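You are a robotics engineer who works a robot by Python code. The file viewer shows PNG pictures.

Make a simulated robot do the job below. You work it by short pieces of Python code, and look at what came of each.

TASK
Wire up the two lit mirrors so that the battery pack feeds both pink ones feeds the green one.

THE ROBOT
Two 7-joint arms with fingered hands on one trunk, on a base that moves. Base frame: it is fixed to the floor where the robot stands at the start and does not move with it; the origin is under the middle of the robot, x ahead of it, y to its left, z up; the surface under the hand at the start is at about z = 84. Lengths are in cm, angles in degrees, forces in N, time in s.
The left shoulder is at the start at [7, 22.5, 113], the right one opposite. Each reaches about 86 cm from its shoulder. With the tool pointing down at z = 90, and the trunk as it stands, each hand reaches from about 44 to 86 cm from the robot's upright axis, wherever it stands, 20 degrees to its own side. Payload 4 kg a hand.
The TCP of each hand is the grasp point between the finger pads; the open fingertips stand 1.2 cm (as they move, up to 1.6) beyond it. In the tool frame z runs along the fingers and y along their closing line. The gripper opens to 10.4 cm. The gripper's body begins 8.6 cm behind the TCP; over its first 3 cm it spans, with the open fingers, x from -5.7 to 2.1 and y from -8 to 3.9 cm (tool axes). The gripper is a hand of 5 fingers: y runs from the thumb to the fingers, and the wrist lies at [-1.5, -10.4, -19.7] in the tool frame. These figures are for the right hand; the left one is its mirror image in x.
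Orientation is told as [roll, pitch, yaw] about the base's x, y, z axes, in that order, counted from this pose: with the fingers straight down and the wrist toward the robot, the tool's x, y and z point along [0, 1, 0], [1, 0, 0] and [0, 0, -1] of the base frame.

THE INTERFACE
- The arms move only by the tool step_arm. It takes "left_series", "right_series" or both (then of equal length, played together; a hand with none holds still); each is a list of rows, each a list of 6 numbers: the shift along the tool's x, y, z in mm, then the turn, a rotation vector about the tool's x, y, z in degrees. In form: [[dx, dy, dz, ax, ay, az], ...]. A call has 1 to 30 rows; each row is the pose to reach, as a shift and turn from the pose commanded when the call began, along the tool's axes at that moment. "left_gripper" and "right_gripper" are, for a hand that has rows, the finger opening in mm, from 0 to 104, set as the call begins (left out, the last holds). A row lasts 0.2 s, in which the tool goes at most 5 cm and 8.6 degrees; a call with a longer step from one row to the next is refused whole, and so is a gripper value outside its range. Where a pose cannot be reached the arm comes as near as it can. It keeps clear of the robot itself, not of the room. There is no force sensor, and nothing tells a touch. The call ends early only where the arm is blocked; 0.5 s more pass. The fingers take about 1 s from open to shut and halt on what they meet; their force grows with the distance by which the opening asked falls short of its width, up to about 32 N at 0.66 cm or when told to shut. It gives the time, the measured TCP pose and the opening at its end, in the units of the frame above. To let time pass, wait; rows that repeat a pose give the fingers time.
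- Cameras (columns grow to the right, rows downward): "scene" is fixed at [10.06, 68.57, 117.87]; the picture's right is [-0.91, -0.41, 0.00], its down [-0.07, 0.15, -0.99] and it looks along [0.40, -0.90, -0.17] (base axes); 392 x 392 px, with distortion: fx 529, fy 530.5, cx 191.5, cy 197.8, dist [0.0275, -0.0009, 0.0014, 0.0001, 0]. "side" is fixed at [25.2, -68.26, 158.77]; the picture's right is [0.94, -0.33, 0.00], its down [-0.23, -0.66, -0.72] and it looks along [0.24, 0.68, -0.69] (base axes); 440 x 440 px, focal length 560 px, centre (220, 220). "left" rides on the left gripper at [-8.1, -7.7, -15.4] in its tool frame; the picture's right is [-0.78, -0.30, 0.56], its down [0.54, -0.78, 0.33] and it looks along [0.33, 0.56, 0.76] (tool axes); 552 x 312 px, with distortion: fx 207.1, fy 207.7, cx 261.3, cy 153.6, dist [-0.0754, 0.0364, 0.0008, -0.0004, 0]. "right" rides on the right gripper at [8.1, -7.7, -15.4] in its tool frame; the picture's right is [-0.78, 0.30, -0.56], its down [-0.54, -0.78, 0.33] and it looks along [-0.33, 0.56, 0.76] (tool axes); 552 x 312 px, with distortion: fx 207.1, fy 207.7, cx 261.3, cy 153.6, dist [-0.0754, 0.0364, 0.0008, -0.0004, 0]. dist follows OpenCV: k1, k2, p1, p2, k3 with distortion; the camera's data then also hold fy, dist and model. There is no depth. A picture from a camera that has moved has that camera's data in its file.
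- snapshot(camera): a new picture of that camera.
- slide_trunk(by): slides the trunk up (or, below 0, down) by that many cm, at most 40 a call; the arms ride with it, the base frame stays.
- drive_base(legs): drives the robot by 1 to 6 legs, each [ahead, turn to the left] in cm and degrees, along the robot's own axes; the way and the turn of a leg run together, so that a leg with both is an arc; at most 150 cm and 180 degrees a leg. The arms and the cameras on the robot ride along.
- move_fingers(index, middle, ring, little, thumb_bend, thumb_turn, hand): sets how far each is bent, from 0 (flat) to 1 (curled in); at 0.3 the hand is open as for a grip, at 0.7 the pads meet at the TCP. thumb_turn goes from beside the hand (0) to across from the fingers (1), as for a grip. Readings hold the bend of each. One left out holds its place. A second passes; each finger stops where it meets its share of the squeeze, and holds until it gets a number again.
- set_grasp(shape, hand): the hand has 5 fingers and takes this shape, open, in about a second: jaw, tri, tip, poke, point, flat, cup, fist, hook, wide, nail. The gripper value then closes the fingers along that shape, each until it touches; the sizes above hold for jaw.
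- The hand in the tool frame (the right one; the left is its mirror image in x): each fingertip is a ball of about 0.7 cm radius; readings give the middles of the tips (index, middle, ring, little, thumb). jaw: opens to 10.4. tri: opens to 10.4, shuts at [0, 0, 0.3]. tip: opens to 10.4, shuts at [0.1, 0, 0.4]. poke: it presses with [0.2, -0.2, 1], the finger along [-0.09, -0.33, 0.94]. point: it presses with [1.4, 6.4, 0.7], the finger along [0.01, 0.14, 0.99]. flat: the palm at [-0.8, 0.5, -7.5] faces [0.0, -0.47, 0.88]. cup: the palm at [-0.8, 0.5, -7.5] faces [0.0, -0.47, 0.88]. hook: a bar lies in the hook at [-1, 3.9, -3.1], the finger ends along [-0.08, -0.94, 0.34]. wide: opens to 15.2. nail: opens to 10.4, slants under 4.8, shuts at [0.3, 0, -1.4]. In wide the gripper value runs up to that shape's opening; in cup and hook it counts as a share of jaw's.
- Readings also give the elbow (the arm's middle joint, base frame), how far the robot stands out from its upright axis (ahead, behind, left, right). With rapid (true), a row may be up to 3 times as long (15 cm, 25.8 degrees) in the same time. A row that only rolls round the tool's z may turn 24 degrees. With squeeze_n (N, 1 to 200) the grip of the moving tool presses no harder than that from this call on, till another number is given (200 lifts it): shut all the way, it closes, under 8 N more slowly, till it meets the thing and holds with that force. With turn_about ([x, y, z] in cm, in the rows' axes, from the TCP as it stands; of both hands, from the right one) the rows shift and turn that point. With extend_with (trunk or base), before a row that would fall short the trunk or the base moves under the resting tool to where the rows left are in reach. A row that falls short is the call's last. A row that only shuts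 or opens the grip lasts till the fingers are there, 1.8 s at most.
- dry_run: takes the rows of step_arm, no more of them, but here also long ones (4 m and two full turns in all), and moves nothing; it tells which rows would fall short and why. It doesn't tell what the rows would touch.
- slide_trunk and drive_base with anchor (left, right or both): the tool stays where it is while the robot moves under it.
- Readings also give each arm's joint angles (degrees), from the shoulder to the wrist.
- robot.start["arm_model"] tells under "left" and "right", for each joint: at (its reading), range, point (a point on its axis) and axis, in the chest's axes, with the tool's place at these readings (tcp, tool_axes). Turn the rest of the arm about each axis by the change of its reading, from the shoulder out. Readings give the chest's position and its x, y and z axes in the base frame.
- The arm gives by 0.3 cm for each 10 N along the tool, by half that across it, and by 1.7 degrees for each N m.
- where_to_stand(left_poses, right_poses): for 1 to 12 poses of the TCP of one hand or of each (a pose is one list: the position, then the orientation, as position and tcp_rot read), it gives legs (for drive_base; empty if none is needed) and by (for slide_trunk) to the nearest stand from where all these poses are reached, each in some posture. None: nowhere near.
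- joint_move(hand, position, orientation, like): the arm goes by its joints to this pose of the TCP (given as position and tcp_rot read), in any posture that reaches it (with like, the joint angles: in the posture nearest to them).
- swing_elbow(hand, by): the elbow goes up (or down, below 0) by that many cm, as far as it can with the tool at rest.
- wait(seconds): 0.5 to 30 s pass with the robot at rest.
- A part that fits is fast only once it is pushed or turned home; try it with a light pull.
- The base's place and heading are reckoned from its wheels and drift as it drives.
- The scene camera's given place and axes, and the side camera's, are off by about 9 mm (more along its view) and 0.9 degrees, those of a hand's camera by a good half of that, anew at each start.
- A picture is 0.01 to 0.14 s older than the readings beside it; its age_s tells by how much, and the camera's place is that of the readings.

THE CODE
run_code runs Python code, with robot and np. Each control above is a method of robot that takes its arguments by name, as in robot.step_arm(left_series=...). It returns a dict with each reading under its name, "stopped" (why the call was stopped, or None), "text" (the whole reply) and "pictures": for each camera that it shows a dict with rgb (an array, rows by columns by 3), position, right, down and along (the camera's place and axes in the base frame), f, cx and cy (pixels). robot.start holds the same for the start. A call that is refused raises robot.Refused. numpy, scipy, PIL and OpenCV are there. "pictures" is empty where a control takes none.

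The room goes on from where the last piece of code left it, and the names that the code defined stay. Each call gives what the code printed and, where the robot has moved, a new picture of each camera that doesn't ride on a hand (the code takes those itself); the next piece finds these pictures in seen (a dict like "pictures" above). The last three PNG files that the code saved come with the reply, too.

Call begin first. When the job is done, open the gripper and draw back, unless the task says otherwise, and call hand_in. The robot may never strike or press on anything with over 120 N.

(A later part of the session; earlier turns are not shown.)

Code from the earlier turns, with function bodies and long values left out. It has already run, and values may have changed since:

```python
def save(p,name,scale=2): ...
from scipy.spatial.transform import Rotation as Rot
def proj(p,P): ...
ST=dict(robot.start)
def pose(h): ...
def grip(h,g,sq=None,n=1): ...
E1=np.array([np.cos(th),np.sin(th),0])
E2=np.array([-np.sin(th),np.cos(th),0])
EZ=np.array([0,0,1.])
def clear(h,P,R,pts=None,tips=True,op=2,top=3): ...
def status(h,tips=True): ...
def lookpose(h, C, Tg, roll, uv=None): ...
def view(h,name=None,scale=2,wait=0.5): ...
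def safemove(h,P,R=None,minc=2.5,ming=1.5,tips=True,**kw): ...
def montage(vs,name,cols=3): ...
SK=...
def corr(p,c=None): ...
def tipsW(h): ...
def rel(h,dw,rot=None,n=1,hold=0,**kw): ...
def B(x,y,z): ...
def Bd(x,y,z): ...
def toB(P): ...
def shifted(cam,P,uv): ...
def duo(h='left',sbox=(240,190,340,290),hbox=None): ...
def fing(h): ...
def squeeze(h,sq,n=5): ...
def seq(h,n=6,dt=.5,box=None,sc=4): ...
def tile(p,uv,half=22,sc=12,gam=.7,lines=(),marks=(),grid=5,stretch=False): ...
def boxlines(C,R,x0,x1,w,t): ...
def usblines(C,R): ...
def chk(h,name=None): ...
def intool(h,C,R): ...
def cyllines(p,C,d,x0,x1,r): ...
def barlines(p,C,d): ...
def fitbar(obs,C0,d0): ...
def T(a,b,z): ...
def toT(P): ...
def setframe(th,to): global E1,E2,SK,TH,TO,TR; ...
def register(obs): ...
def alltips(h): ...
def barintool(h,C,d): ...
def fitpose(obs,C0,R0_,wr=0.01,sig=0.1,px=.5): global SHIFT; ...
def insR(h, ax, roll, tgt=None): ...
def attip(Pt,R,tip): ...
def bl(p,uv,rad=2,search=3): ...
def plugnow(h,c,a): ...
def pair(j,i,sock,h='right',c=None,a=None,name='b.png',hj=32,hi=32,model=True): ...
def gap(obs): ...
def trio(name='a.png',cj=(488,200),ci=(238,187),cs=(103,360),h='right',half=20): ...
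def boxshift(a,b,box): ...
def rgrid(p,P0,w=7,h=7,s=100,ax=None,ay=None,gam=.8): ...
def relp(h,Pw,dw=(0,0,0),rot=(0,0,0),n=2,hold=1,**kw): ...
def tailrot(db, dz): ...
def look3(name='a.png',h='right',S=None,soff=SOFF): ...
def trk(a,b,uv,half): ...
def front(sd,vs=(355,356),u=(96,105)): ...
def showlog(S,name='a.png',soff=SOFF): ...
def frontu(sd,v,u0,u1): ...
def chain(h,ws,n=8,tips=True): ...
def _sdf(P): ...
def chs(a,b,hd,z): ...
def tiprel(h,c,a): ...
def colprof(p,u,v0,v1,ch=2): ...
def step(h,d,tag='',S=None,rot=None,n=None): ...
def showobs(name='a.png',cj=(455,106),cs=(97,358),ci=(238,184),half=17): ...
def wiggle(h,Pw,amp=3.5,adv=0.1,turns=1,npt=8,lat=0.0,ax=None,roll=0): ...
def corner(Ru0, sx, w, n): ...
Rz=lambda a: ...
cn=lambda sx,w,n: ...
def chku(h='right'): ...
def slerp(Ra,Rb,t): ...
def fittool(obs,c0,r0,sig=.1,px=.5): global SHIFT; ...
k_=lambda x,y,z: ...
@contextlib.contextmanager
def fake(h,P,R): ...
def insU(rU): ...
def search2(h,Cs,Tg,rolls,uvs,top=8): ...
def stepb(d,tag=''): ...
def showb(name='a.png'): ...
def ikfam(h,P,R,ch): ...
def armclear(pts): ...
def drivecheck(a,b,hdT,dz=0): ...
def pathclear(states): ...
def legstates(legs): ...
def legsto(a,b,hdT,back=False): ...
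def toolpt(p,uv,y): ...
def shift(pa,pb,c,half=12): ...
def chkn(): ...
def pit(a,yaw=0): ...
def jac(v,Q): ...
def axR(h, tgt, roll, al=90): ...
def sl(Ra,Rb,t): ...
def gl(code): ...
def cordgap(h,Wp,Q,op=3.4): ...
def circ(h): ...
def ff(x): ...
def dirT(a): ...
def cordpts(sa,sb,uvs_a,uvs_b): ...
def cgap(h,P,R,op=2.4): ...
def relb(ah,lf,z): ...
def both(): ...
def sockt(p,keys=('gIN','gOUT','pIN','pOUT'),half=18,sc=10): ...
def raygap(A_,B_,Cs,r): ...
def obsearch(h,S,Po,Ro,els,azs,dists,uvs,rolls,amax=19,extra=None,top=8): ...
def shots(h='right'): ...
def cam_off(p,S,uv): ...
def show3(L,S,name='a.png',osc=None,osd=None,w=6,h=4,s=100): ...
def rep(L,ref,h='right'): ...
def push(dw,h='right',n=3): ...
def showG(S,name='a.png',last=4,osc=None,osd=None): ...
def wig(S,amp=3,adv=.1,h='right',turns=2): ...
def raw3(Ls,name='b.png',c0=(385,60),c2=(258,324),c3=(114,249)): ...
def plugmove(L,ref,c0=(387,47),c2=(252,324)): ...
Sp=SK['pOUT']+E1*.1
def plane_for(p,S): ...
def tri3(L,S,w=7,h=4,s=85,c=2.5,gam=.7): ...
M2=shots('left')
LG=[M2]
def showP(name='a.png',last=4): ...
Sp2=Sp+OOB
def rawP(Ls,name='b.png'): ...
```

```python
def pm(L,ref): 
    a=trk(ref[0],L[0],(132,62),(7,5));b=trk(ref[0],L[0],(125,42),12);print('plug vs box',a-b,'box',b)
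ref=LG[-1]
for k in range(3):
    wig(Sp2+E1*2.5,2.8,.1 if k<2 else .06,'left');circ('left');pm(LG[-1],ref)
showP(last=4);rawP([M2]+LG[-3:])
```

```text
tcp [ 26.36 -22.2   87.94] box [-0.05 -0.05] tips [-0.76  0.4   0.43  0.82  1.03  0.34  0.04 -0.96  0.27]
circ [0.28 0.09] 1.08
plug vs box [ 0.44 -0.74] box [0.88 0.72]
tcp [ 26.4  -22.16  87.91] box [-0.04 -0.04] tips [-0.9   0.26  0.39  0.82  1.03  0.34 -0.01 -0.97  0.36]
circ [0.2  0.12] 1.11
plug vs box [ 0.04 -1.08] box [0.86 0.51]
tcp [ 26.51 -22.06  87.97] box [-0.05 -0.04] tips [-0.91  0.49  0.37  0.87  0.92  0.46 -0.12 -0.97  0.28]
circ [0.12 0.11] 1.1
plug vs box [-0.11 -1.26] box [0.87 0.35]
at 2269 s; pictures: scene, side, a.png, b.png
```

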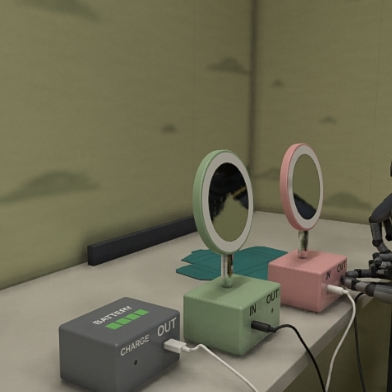

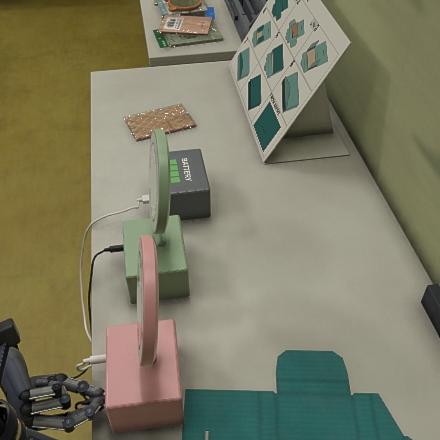

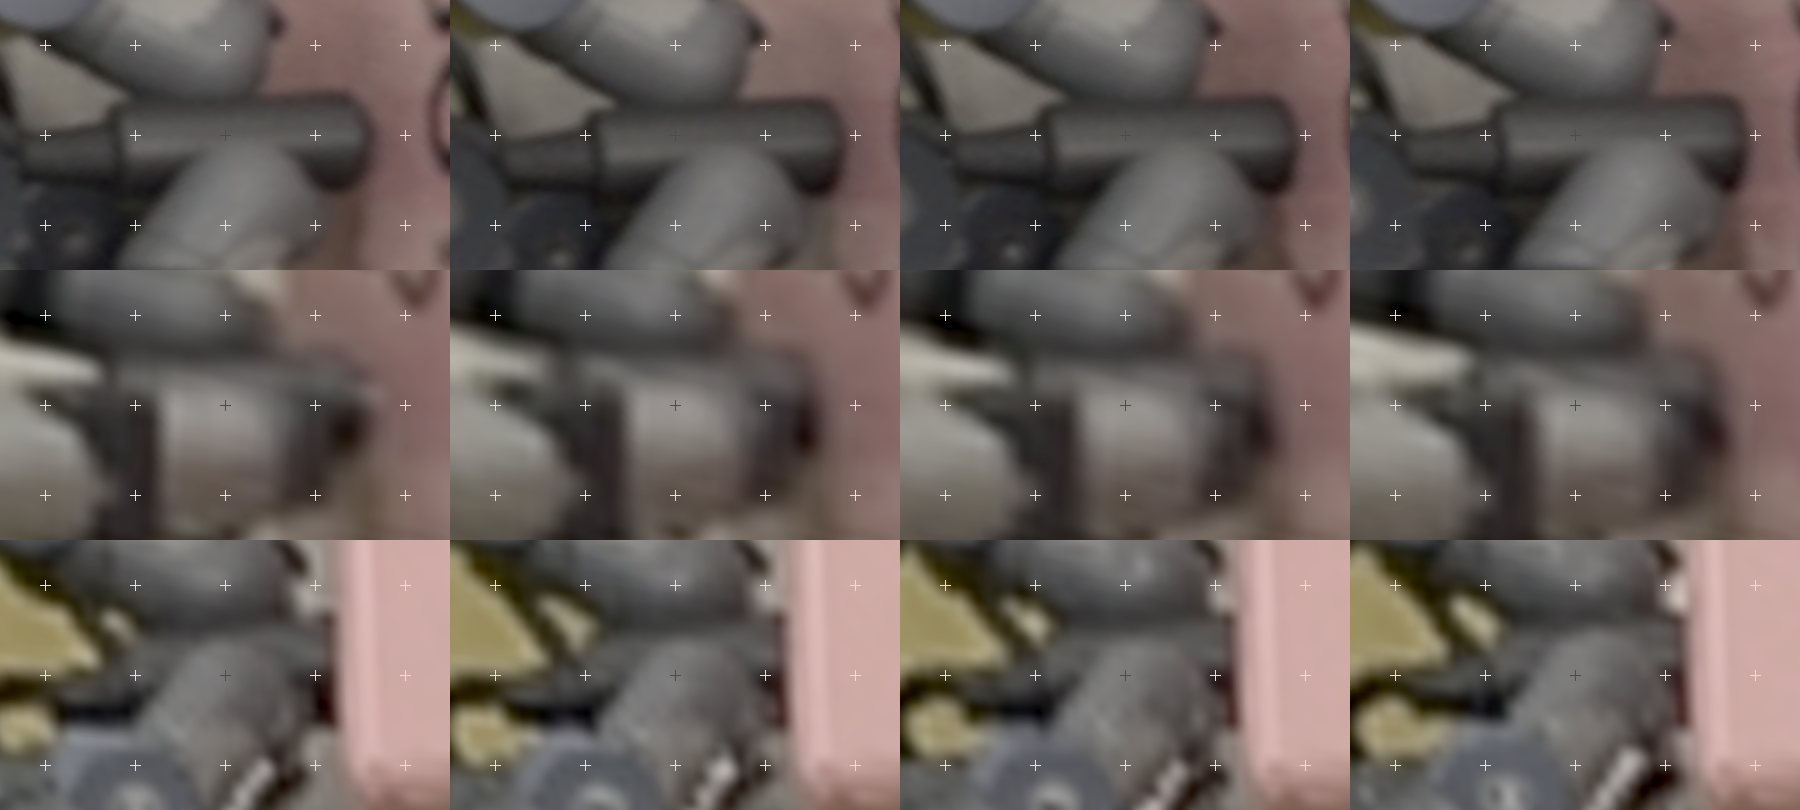

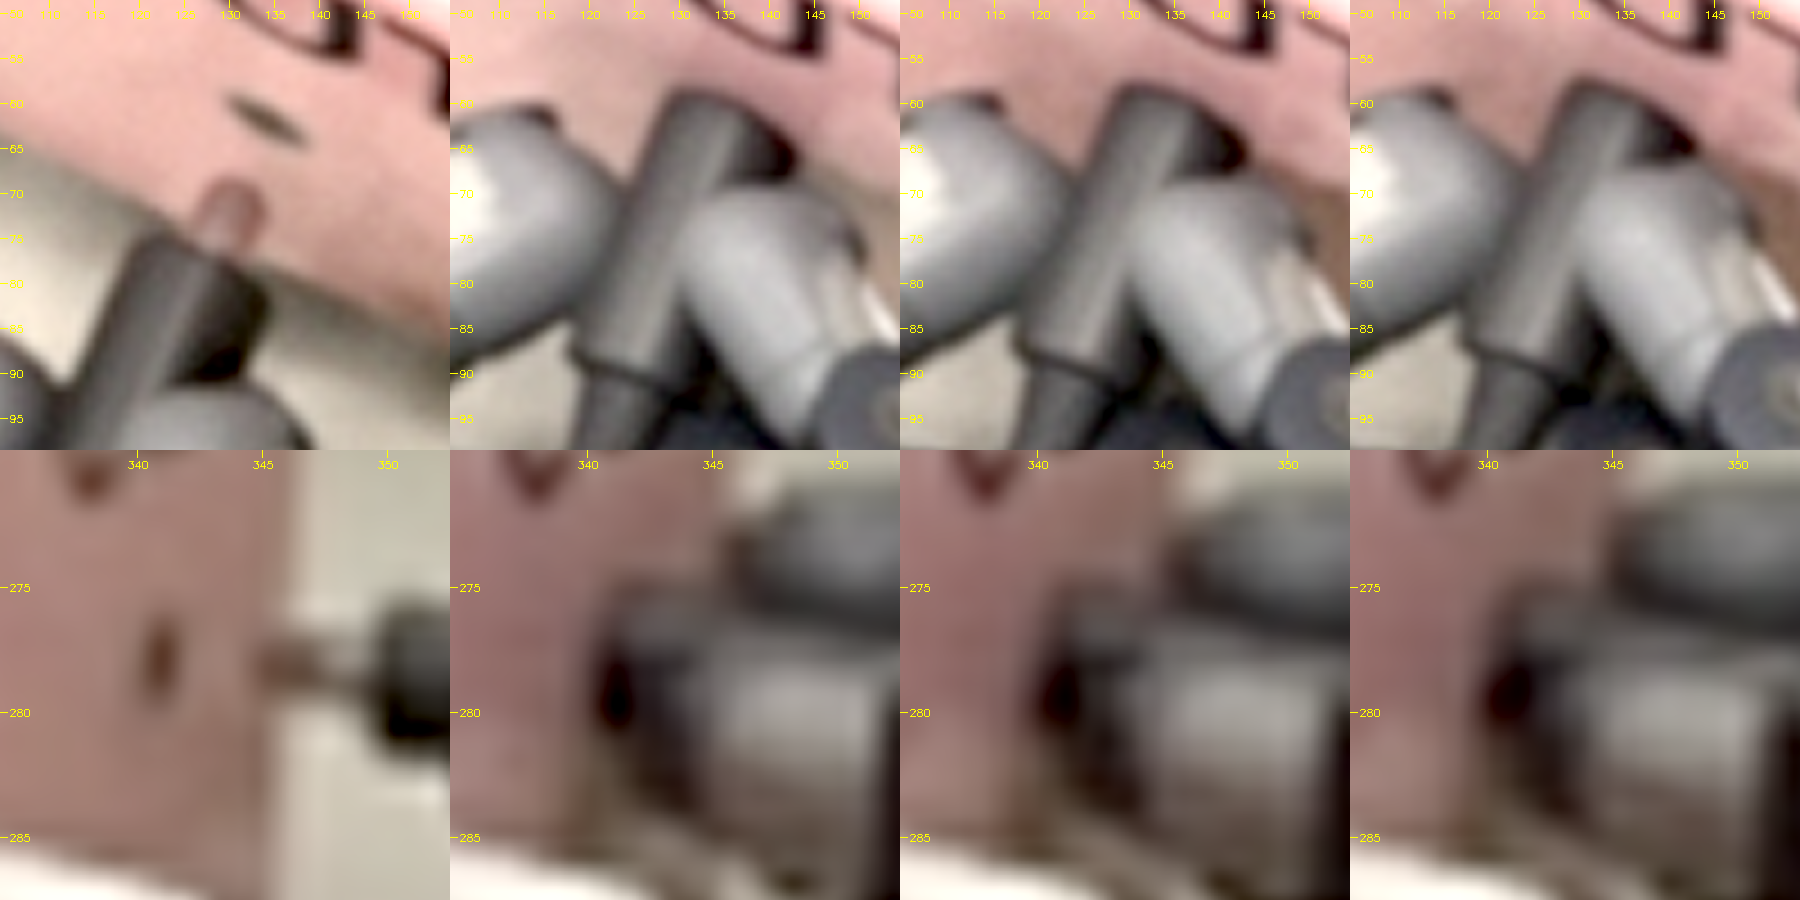

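```python
wig(Sp2+E1*2.5,2.8,.1,'left');circ('left');pm(LG[-1],ref)
push(-E1*.2,'left',n=2);pm(LG[-1],ref)
push(-E1*.14,'left',n=2);pm(LG[-1],ref)
push(E1*.32,'left',n=3);pm(LG[-1],ref)
rawP(LG[-4:])
```

```text
tcp [ 26.54 -22.07  87.97] box [-0.06 -0.05] tips [-0.91  0.49  0.37  0.94  0.85  0.44  0.01 -0.9   0.32]
circ [0.11 0.17] 1.07
plug vs box [-0.08 -1.36] box [ 0.81 -0.67]
tcp [ 26.52 -22.03  87.97] box [-0.04 -0.05] tips [-0.91  0.49  0.37  0.99  1.03  0.35  0.01 -0.9   0.32]
plug vs box [-0.19 -1.44] box [0.65 0.22]
tcp [ 26.48 -22.03  87.95] box [-0.06 -0.04] tips [-0.91  0.49  0.37  0.99  1.03  0.35  0.01 -0.9   0.32]
plug vs box [-0.28 -1.42] box [0.87 0.55]
tcp [ 26.52 -22.04  87.94] box [-0.04 -0.04] tips [-0.91  0.49  0.37  0.99  1.03  0.35  0.01 -0.9   0.32]
plug vs box [-0.39 -1.45] box [1.08 0.14]
at 2278 s; pictures: scene, side, b.png
```

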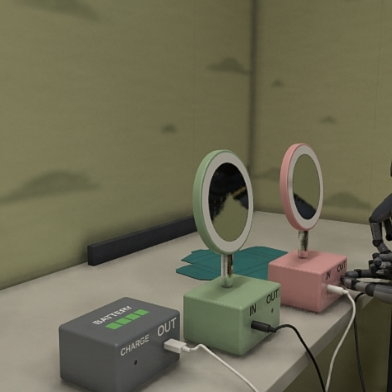

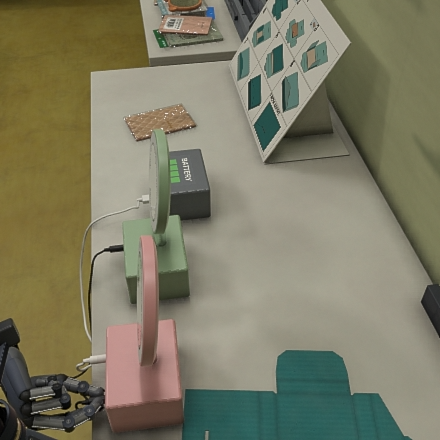

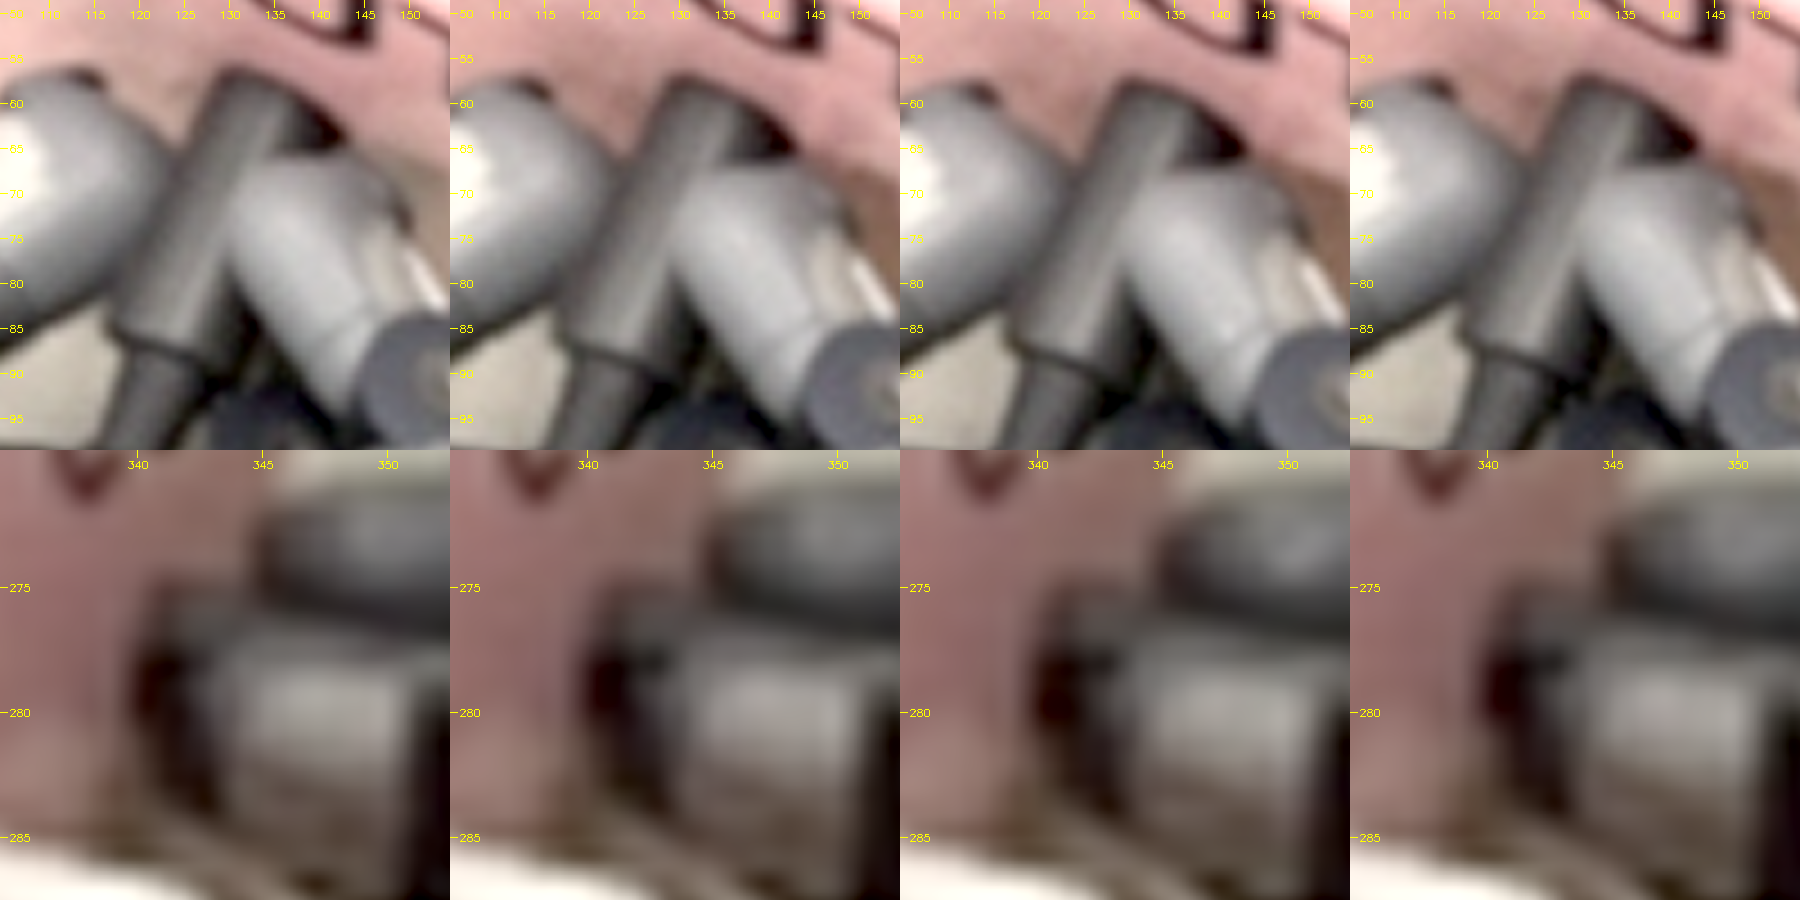

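```python
rel('left',-E1*.2,n=2,hold=1)
grip('left',9,5,n=3);grip('left',18,5,n=2);grip('left',25,5,n=2)
L=shots('left');t0=tile(L[0],(120,100),half=60,sc=5)
rel('left',-E1*.5+EZ*3.4,n=6,hold=1)
L=shots('left');LG.append(L);rep(L,0,'left');save(L[0],'c.png',2)
montage([t0,tile(L[0],(120,100),half=60,sc=5),tile(L[2],(355,280),half=30,sc=10)],'b.png',3)
```

```text
tcp [ 26.02 -22.03  91.33] box [-0.04 -0.07] tips [-0.88  1.89  0.4   0.83  1.93  0.33  0.06 -2.07  0.21]
at 2285 s; pictures: scene, side, c.png, b.png
```

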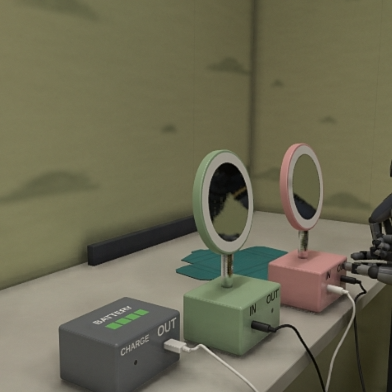

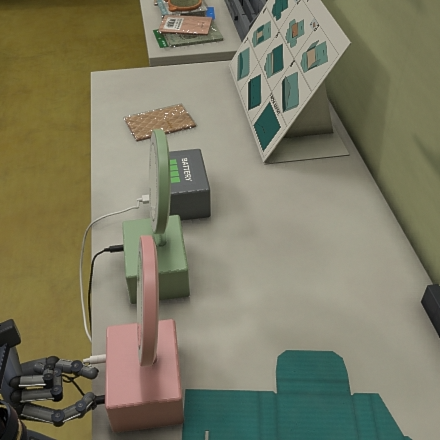

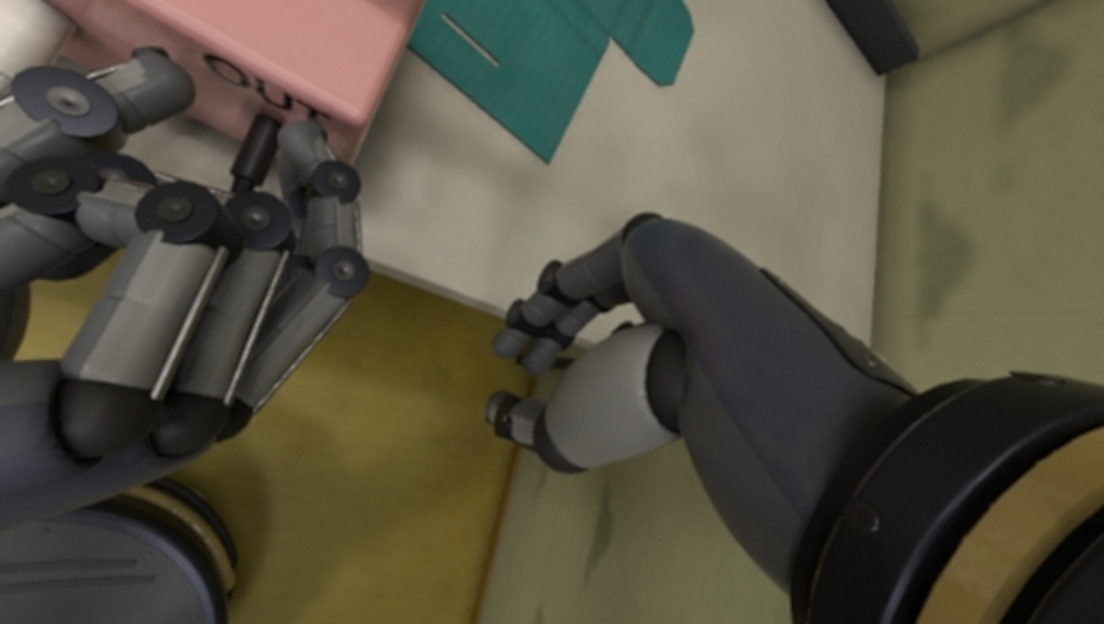

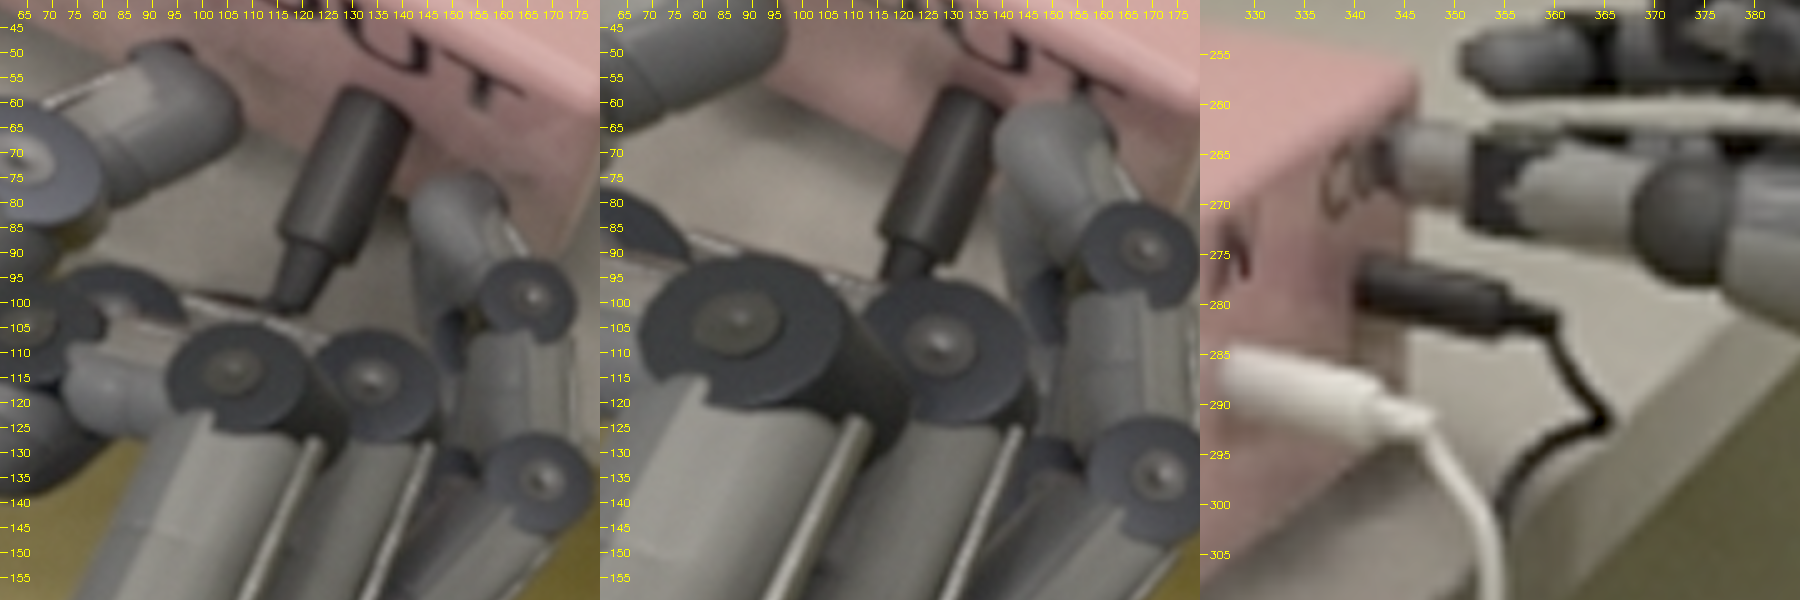

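```python
P_,R_=pose('left')
safemove('left',P_-E1*9+EZ*3,R_,minc=.5,step=1.5)
safemove('left',T(17,8,100),R_,minc=4,step=2.5);status('left')
v1=view('right')
sv=lookpose('right',T(23.5,-40,93),Sp+E2*3,-60,(120,80))
print(toT(sv[0]),clear('right',*sv,None,True,1.3))
rs2=search2('right',[T(22.5,-40,95),T(21,-38,98),T(24,-41,99)],Sp+E2*3,range(-90,60,15),[(140,60),(100,115),(140,200)],top=6)
```

```text
moved left err 0.19 0.1
moved left err 0.27 0.2
left P [14.58  2.97 99.98] T [ 17.11   8.25 100.06] rpy [84.1, 0.1, -107.3] op 2.47 q [101.1, 71.1, -122.9, 133.7, -43.6, -25.5, 38.4] elb [-9.58, 46.81, 113.72] [(15.6, 'gbox', 'ttip'), (16.7, 'table', 'ttip'), (17.0, 'gdisc', 'ttip')]
[ 38.56 -28.4   94.95] [(1.5, 'pdisc', 'index'), (3.8, 'pbox', 'ttip'), (6.4, 'table', 'cam')]
[ 24. -41.  99.] (100, 115) -15 [ 38.6 -32.1  90.5] (4.6, 'table', 'ttip') og 41.9 m 35 [ 59.  25. -16.  37.  98. -71. -72.]
[ 24. -41.  99.] (140, 60) -45 [ 39.4 -31.4  93. ] (4.4, 'pbox', 'itip') og 39.6 m 42 [ 62.  27. -23.  44.  96. -72. -93.]
[ 24. -41.  99.] (100, 115) -30 [ 39.1 -30.7  93.5] (4.4, 'pbox', 'itip') og 40.3 m 35 [ 61.  24. -15.  37. 101. -74. -86.]
[ 24. -41.  99.] (140, 60) -30 [ 38.7 -32.8  90. ] (4.3, 'table', 'ttip') og 41.4 m 37 [ 62.  27. -24.  39.  93. -72. -81.]
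[ 21. -38.  98.] (140, 60) -45 [ 37.8 -31.2  92. ] (3.8, 'pbox', 'itip') og 38.8 m 57 [ 52.  34. -27.  64.  94. -57. -76.]
[ 21. -38.  98.] (100, 115) -30 [ 37.7 -30.6  92.5] (3.7, 'pbox', 'itip') og 39.4 m 53 [ 48.  30. -17.  61. 100. -58. -71.]
at 2290 s; pictures: scene, side
```

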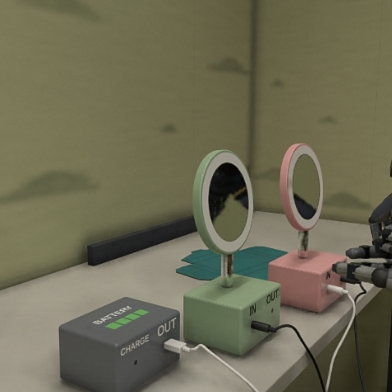

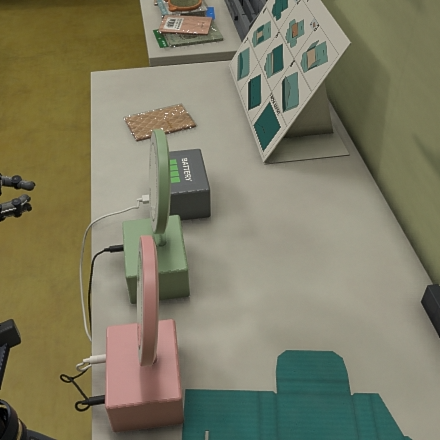

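```python
rs2=search2('right',[T(27.6,-40,100),T(27.6,-36,103)],Sp+E2*3,range(-180,180,20),[(140,60),(100,115)],top=8)
print(ST['right_joint angles'])
```

```text
[ 28. -40. 100.] (140, 60) 160 [ 16.1 -24.9  97.7] (11.2, 'pdisc', 'cam') og 28.1 m 17 [ 43.  44. -27.  83. 119. -98. 124.]
[ 28. -40. 100.] (100, 115) -180 [ 16.7 -24.5  97.7] (11.2, 'pdisc', 'cam') og 27.8 m 18 [ 58.  49. -47.  82. 126. -97. 144.]
[ 28. -40. 100.] (140, 60) -180 [ 18.8 -23.1 100.9] (10.4, 'pdisc', 'thenar') og 26.0 m 26 [ 51.  47. -38.  83. 130. -89. 143.]
[ 28. -40. 100.] (100, 115) 160 [ 15.4 -26.6  94. ] (10.4, 'table', 'kn1') og 29.8 m 11 [  47.   45.  -32.   84.  110. -104.  125.]
[ 28. -40. 100.] (100, 115) -160 [ 19.3 -22.8 100.8] (8.9, 'pdisc', 'thenar') og 26.0 m 13 [ 71.  49. -64.  77. 141. -91. 159.]
[ 28. -40. 100.] (140, 60) 140 [ 15.  -27.1  93.8] (8.6, 'table', 'kn1') og 30.7 m 7 [  38.   38.  -17.   80.  106. -108.  102.]
[ 28. -40. 100.] (140, 60) -160 [ 22.5 -21.9 103.3] (7.3, 'pdisc', 'thenar') og 25.3 m 13 [ 62.  49. -51.  80. 139. -80. 159.]
[ 28. -36. 103.] (140, 60) 140 [ 15.  -24.5  94.4] (7.2, 'pdisc', 'cam') og 27.6 m 8 [  44.   39.  -24.   86.  101. -107.  112.]
[58.9, 43.4, -45.9, 98.0, 49.6, -103.4, 48.6]
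at 2290 s; pictures: none, as the robot has not moved
```

```python
Pv,Rv=rs2[0][4],rs2[0][5];Pr_,Rr_=pose('right')
Wv=[(T(17,-36,98),sl(Rr_,Rv,.35)),(Pv,Rv)];chain('right',Wv)
for Pq,Rq in Wv:
    if safemove('right',Pq,Rq,minc=4,step=2,ang=6) is None: break
status('right');ve=view('right','c.png');print(toT(ve['position']))
montage([tile(ve,proj(corr(ve),S_-E1*1)[0],half=24,sc=14,gam=.8) for S_ in (Sp,SK['pIN']+E1*.1)],'b.png',2)
```

```text
right [ 17. -36.  98.] [  6.  46. -47.] 40 err 0.0 (6.0, 'table', 'itip') og 29.5 [  72.   49.  -50.   83.   86. -114.   70.] [ -6. -55. 107.]
  right [ 16. -25.  98.] [-123.   71.  141.] 74 err 0.0 (8.6, 'pdisc', 'cam') og 28.1 [ 49.  50. -39.  83. 127. -92. 120.] [-10. -55.  99.]
moved right err 0.3 0.4
moved right err 0.26 0.1
right P [  6.23 -28.91  97.51] T [ 16.31 -24.7   97.59] rpy [-123.0, 71.2, 140.7] op 1.27 q [56.5, 54.0, -54.0, 83.3, 134.2, -85.9, 115.2] elb [-26.25, -53.36, 102.52] [(11.0, 'pdisc', 'cam'), (11.1, 'pbox', 'kn1'), (11.4, 'table', 'kn1')]
[ 27.6  -39.81 100.08]
at 2296 s; pictures: scene, side, c.png, b.png
```

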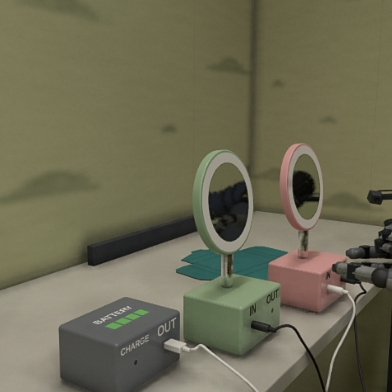

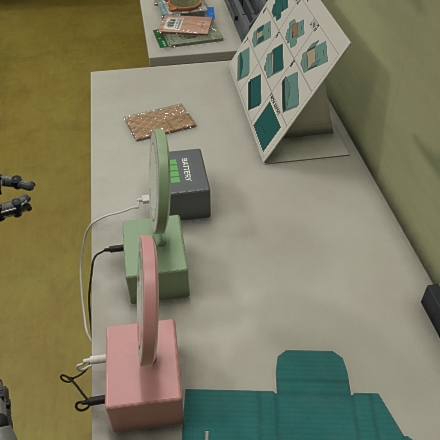

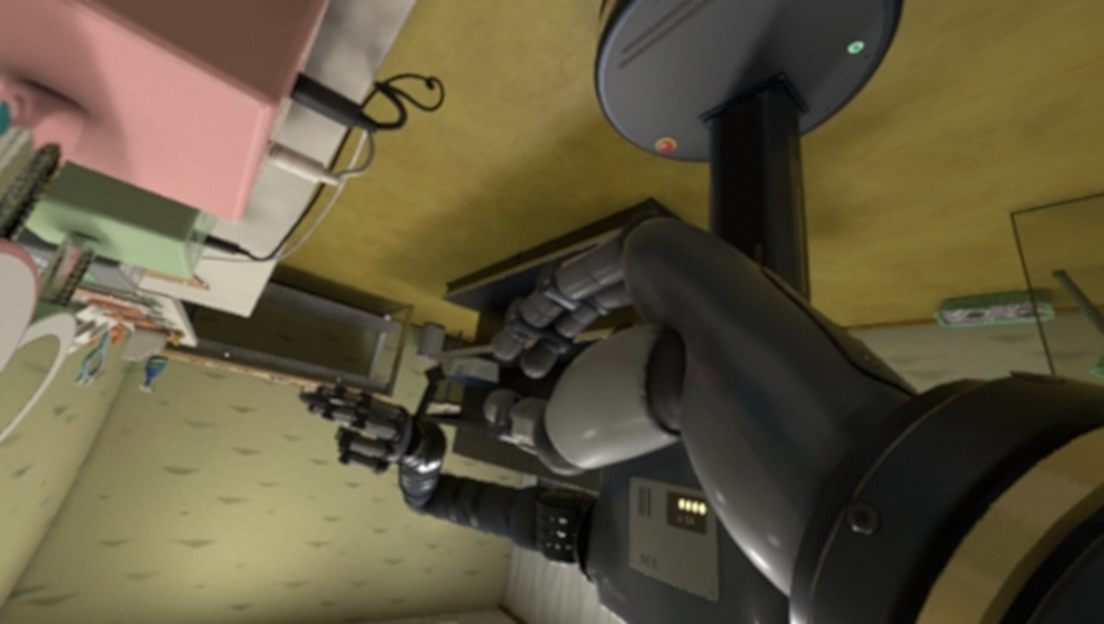

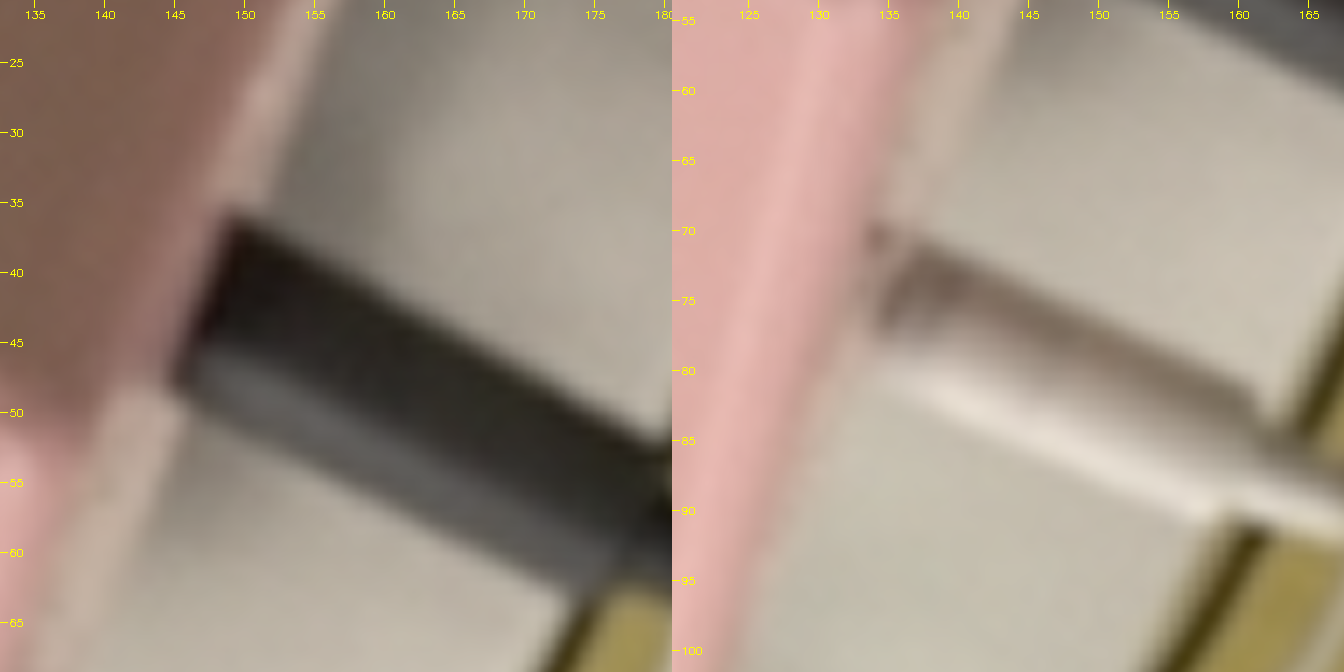

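```python
import inspect
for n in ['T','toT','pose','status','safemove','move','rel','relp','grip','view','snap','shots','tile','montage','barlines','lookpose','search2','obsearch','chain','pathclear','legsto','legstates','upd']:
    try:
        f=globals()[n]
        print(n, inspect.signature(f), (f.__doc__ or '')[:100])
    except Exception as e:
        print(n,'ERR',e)
print(SK)
print(E1,E2,EZ)
from PIL import Image
for c in ['right','scene','side']:
    r=robot.snapshot(camera=c)
    p=r['pictures'][c]
    im=Image.fromarray(np.asarray(p['rgb']).astype('uint8'))
    im=im.resize((im.width*2,im.height*2),Image.LANCZOS)
    im.save(f'/tmp/f_{c}.png')
```

```text
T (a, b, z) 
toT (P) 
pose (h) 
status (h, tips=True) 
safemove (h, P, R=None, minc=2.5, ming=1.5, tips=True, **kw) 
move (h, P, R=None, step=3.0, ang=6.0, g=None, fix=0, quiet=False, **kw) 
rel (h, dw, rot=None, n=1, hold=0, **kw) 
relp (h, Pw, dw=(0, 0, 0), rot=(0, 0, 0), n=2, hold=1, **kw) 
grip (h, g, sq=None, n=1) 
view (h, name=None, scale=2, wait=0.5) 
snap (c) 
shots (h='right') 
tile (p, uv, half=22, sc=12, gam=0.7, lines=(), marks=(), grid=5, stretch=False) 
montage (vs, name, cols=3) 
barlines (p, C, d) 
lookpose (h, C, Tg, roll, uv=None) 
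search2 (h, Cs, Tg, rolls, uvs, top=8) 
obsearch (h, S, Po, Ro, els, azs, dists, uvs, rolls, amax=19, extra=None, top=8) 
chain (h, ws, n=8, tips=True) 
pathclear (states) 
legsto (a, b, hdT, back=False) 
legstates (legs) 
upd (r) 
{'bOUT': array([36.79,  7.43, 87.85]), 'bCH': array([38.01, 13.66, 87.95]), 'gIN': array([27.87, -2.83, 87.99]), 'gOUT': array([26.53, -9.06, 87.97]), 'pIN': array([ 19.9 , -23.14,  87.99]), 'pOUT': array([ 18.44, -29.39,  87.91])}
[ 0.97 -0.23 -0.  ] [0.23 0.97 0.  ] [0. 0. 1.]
at 2296 s; pictures: f_right.png, f_scene.png, f_side.png
```

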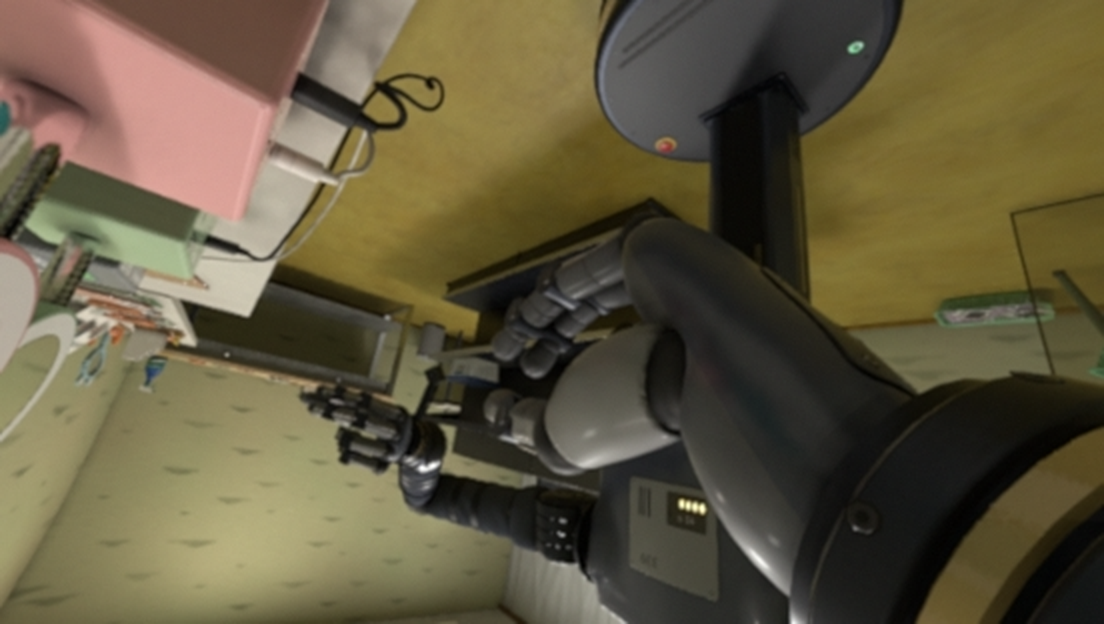

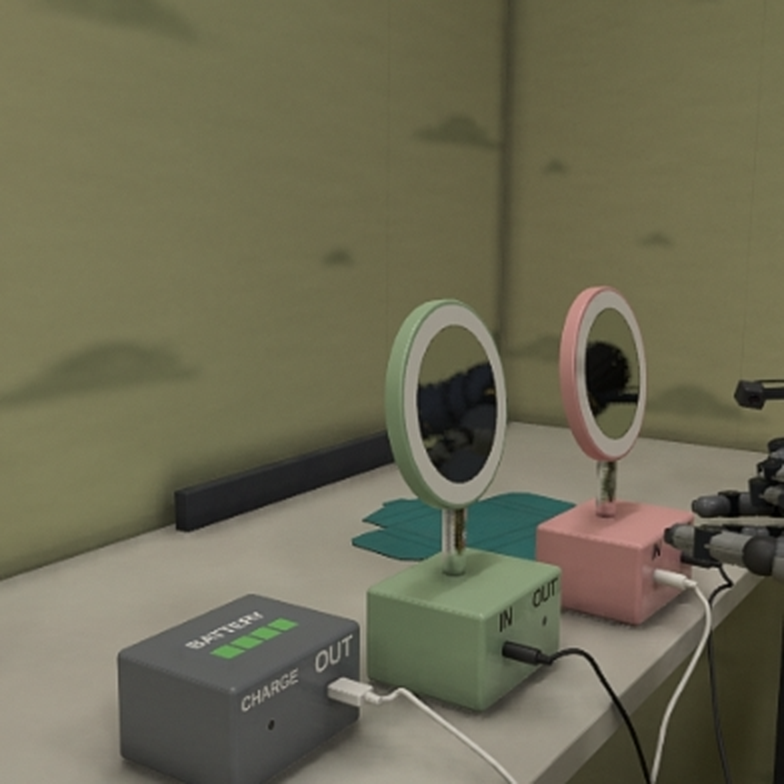

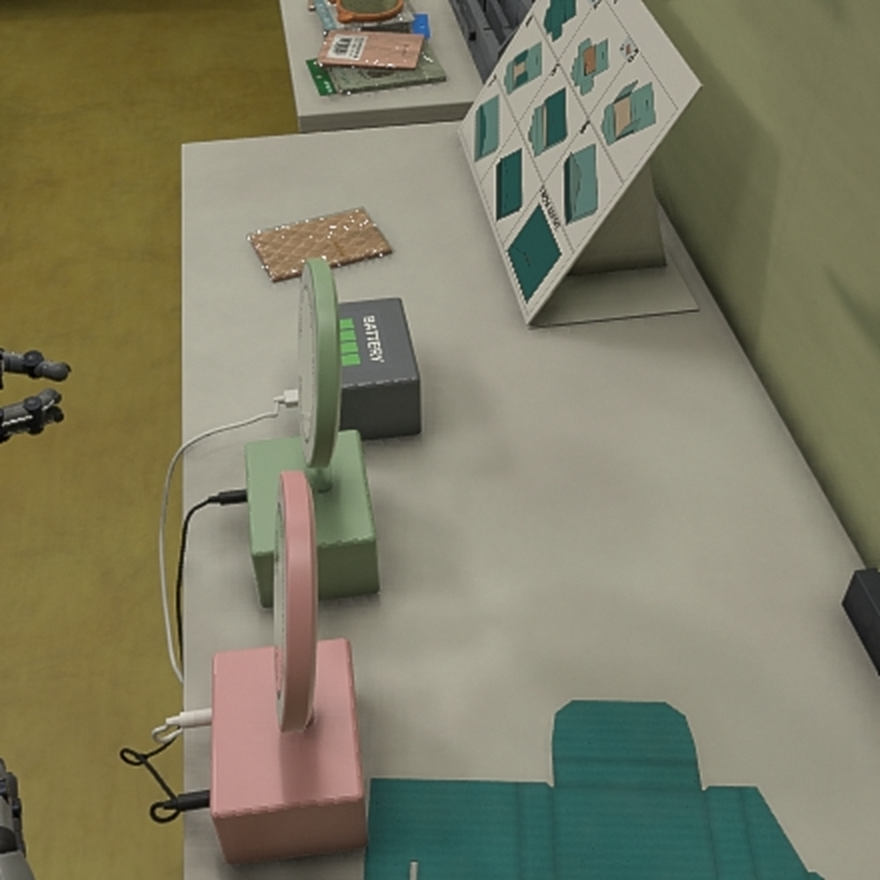

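```python
import cv2
def avg(c,n=8):
    ims=[]
    for i in range(n):
        p=robot.snapshot(camera=c)['pictures'][c]
        ims.append(np.asarray(p['rgb']).astype(float))
    return np.mean(ims,0),p
Ar,pr=avg('right'); As,ps=avg('side'); Ac,pc=avg('scene')
def crop(A,x0,y0,x1,y1,sc,gam=1.0):
    B=A[y0:y1,x0:x1]
    B=255*(B/255.)**gam
    return cv2.resize(B.astype('uint8'),None,fx=sc,fy=sc,interpolation=cv2.INTER_CUBIC)
Image.fromarray(crop(Ar,115,25,205,105,11,0.9)).save('/tmp/z_r.png')
Image.fromarray(crop(As,60,335,130,420,11,0.9)).save('/tmp/z_s.png')
Image.fromarray(crop(Ac,150,270,360,365,5,0.9)).save('/tmp/z_c.png')
print(pr['position'], toT(pr['position']))
```

```text
[ 13.75 -46.21 100.  ] [ 27.6  -39.81 100.08]
at 2296 s; pictures: z_r.png, z_s.png, z_c.png
```

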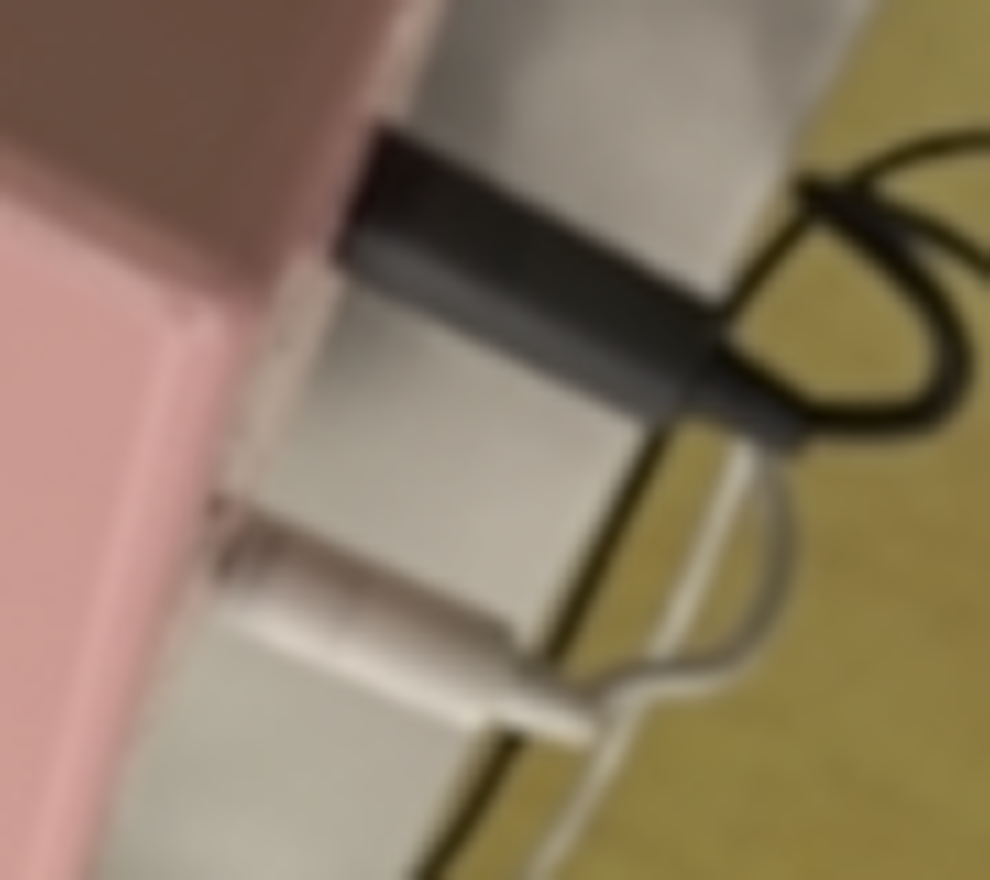

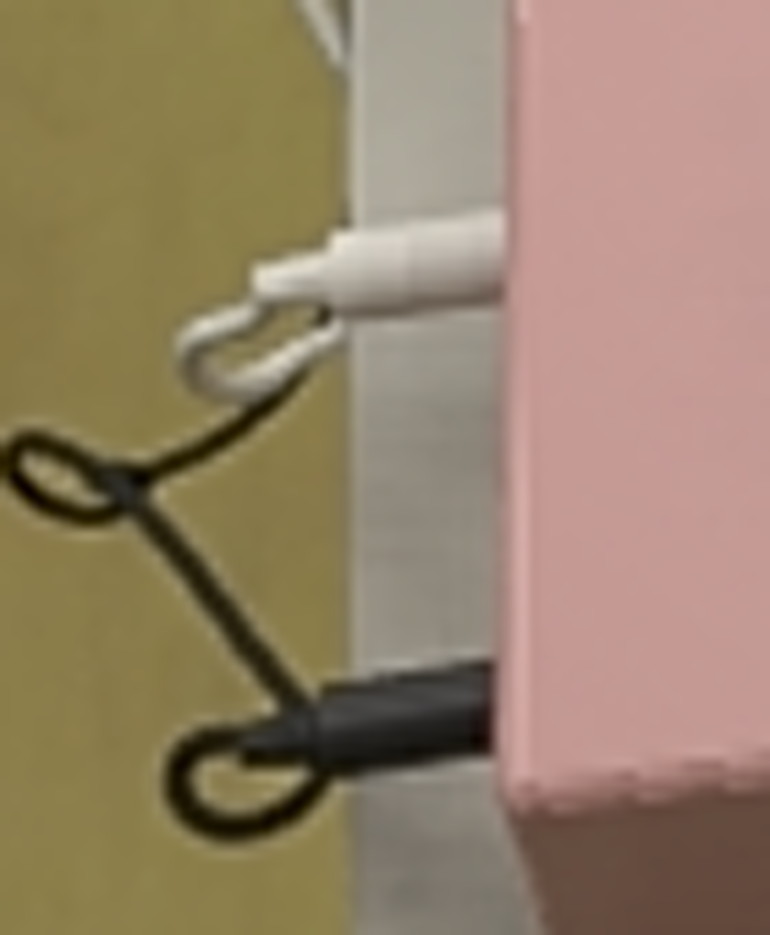

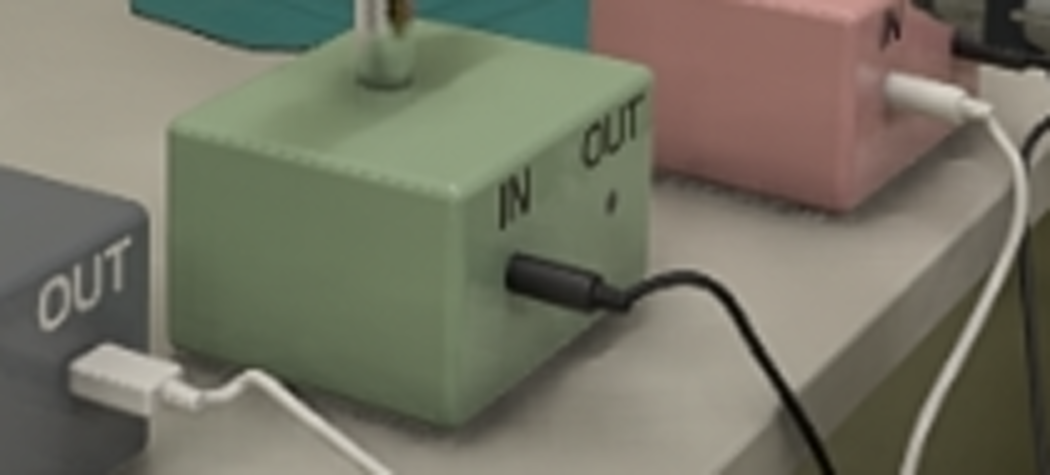

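```python
for k,v in SK.items(): print(k,np.round(toT(v),2))
status('right'); status('left')
```

```text
bOUT [37.7  17.69 87.92]
bCH [37.45 24.03 88.03]
gIN [31.37  5.65 88.07]
gOUT [31.5  -0.71 88.04]
pIN [ 28.29 -15.94  88.07]
pOUT [ 28.29 -22.36  87.99]
right P [  6.25 -28.93  97.5 ] T [ 16.33 -24.71  97.58] rpy [-123.0, 71.2, 140.6] op 1.27 q [56.5, 54.0, -54.0, 83.3, 134.2, -85.9, 115.2] elb [-26.25, -53.36, 102.52] [(11.0, 'pdisc', 'cam'), (11.1, 'pbox', 'kn1'), (11.4, 'table', 'kn1')]
left P [14.55  2.99 99.97] T [ 17.07   8.26 100.05] rpy [84.2, -0.1, -107.2] op 2.47 q [100.5, 70.9, -122.8, 133.6, -44.2, -25.8, 38.6] elb [-9.81, 46.68, 113.84] [(15.7, 'gbox', 'ttip'), (16.7, 'table', 'ttip'), (17.0, 'gdisc', 'ttip')]
at 2296 s; pictures: none, as the robot has not moved
```

```python
Tg=SK['pIN']-E1*0.8
Cs=[T(27.3,b,z) for b,z in [(-16,98),(-18,97.5),(-20,97),(-22,97),(-16,100),(-24,97.5)]]
out=search2('right',Cs,Tg,list(range(0,360,30)),[(130,150),(200,100),(130,80),(200,200)],top=12)
P0,R0_=pose('right')
for o in out[:12]:
    print(o[1],o[2],o[3],'turn',round(np.degrees(Rot.from_matrix(R0_.T@o[5]).magnitude())))
```

```text
at 2296 s; pictures: none, as the robot has not moved
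```

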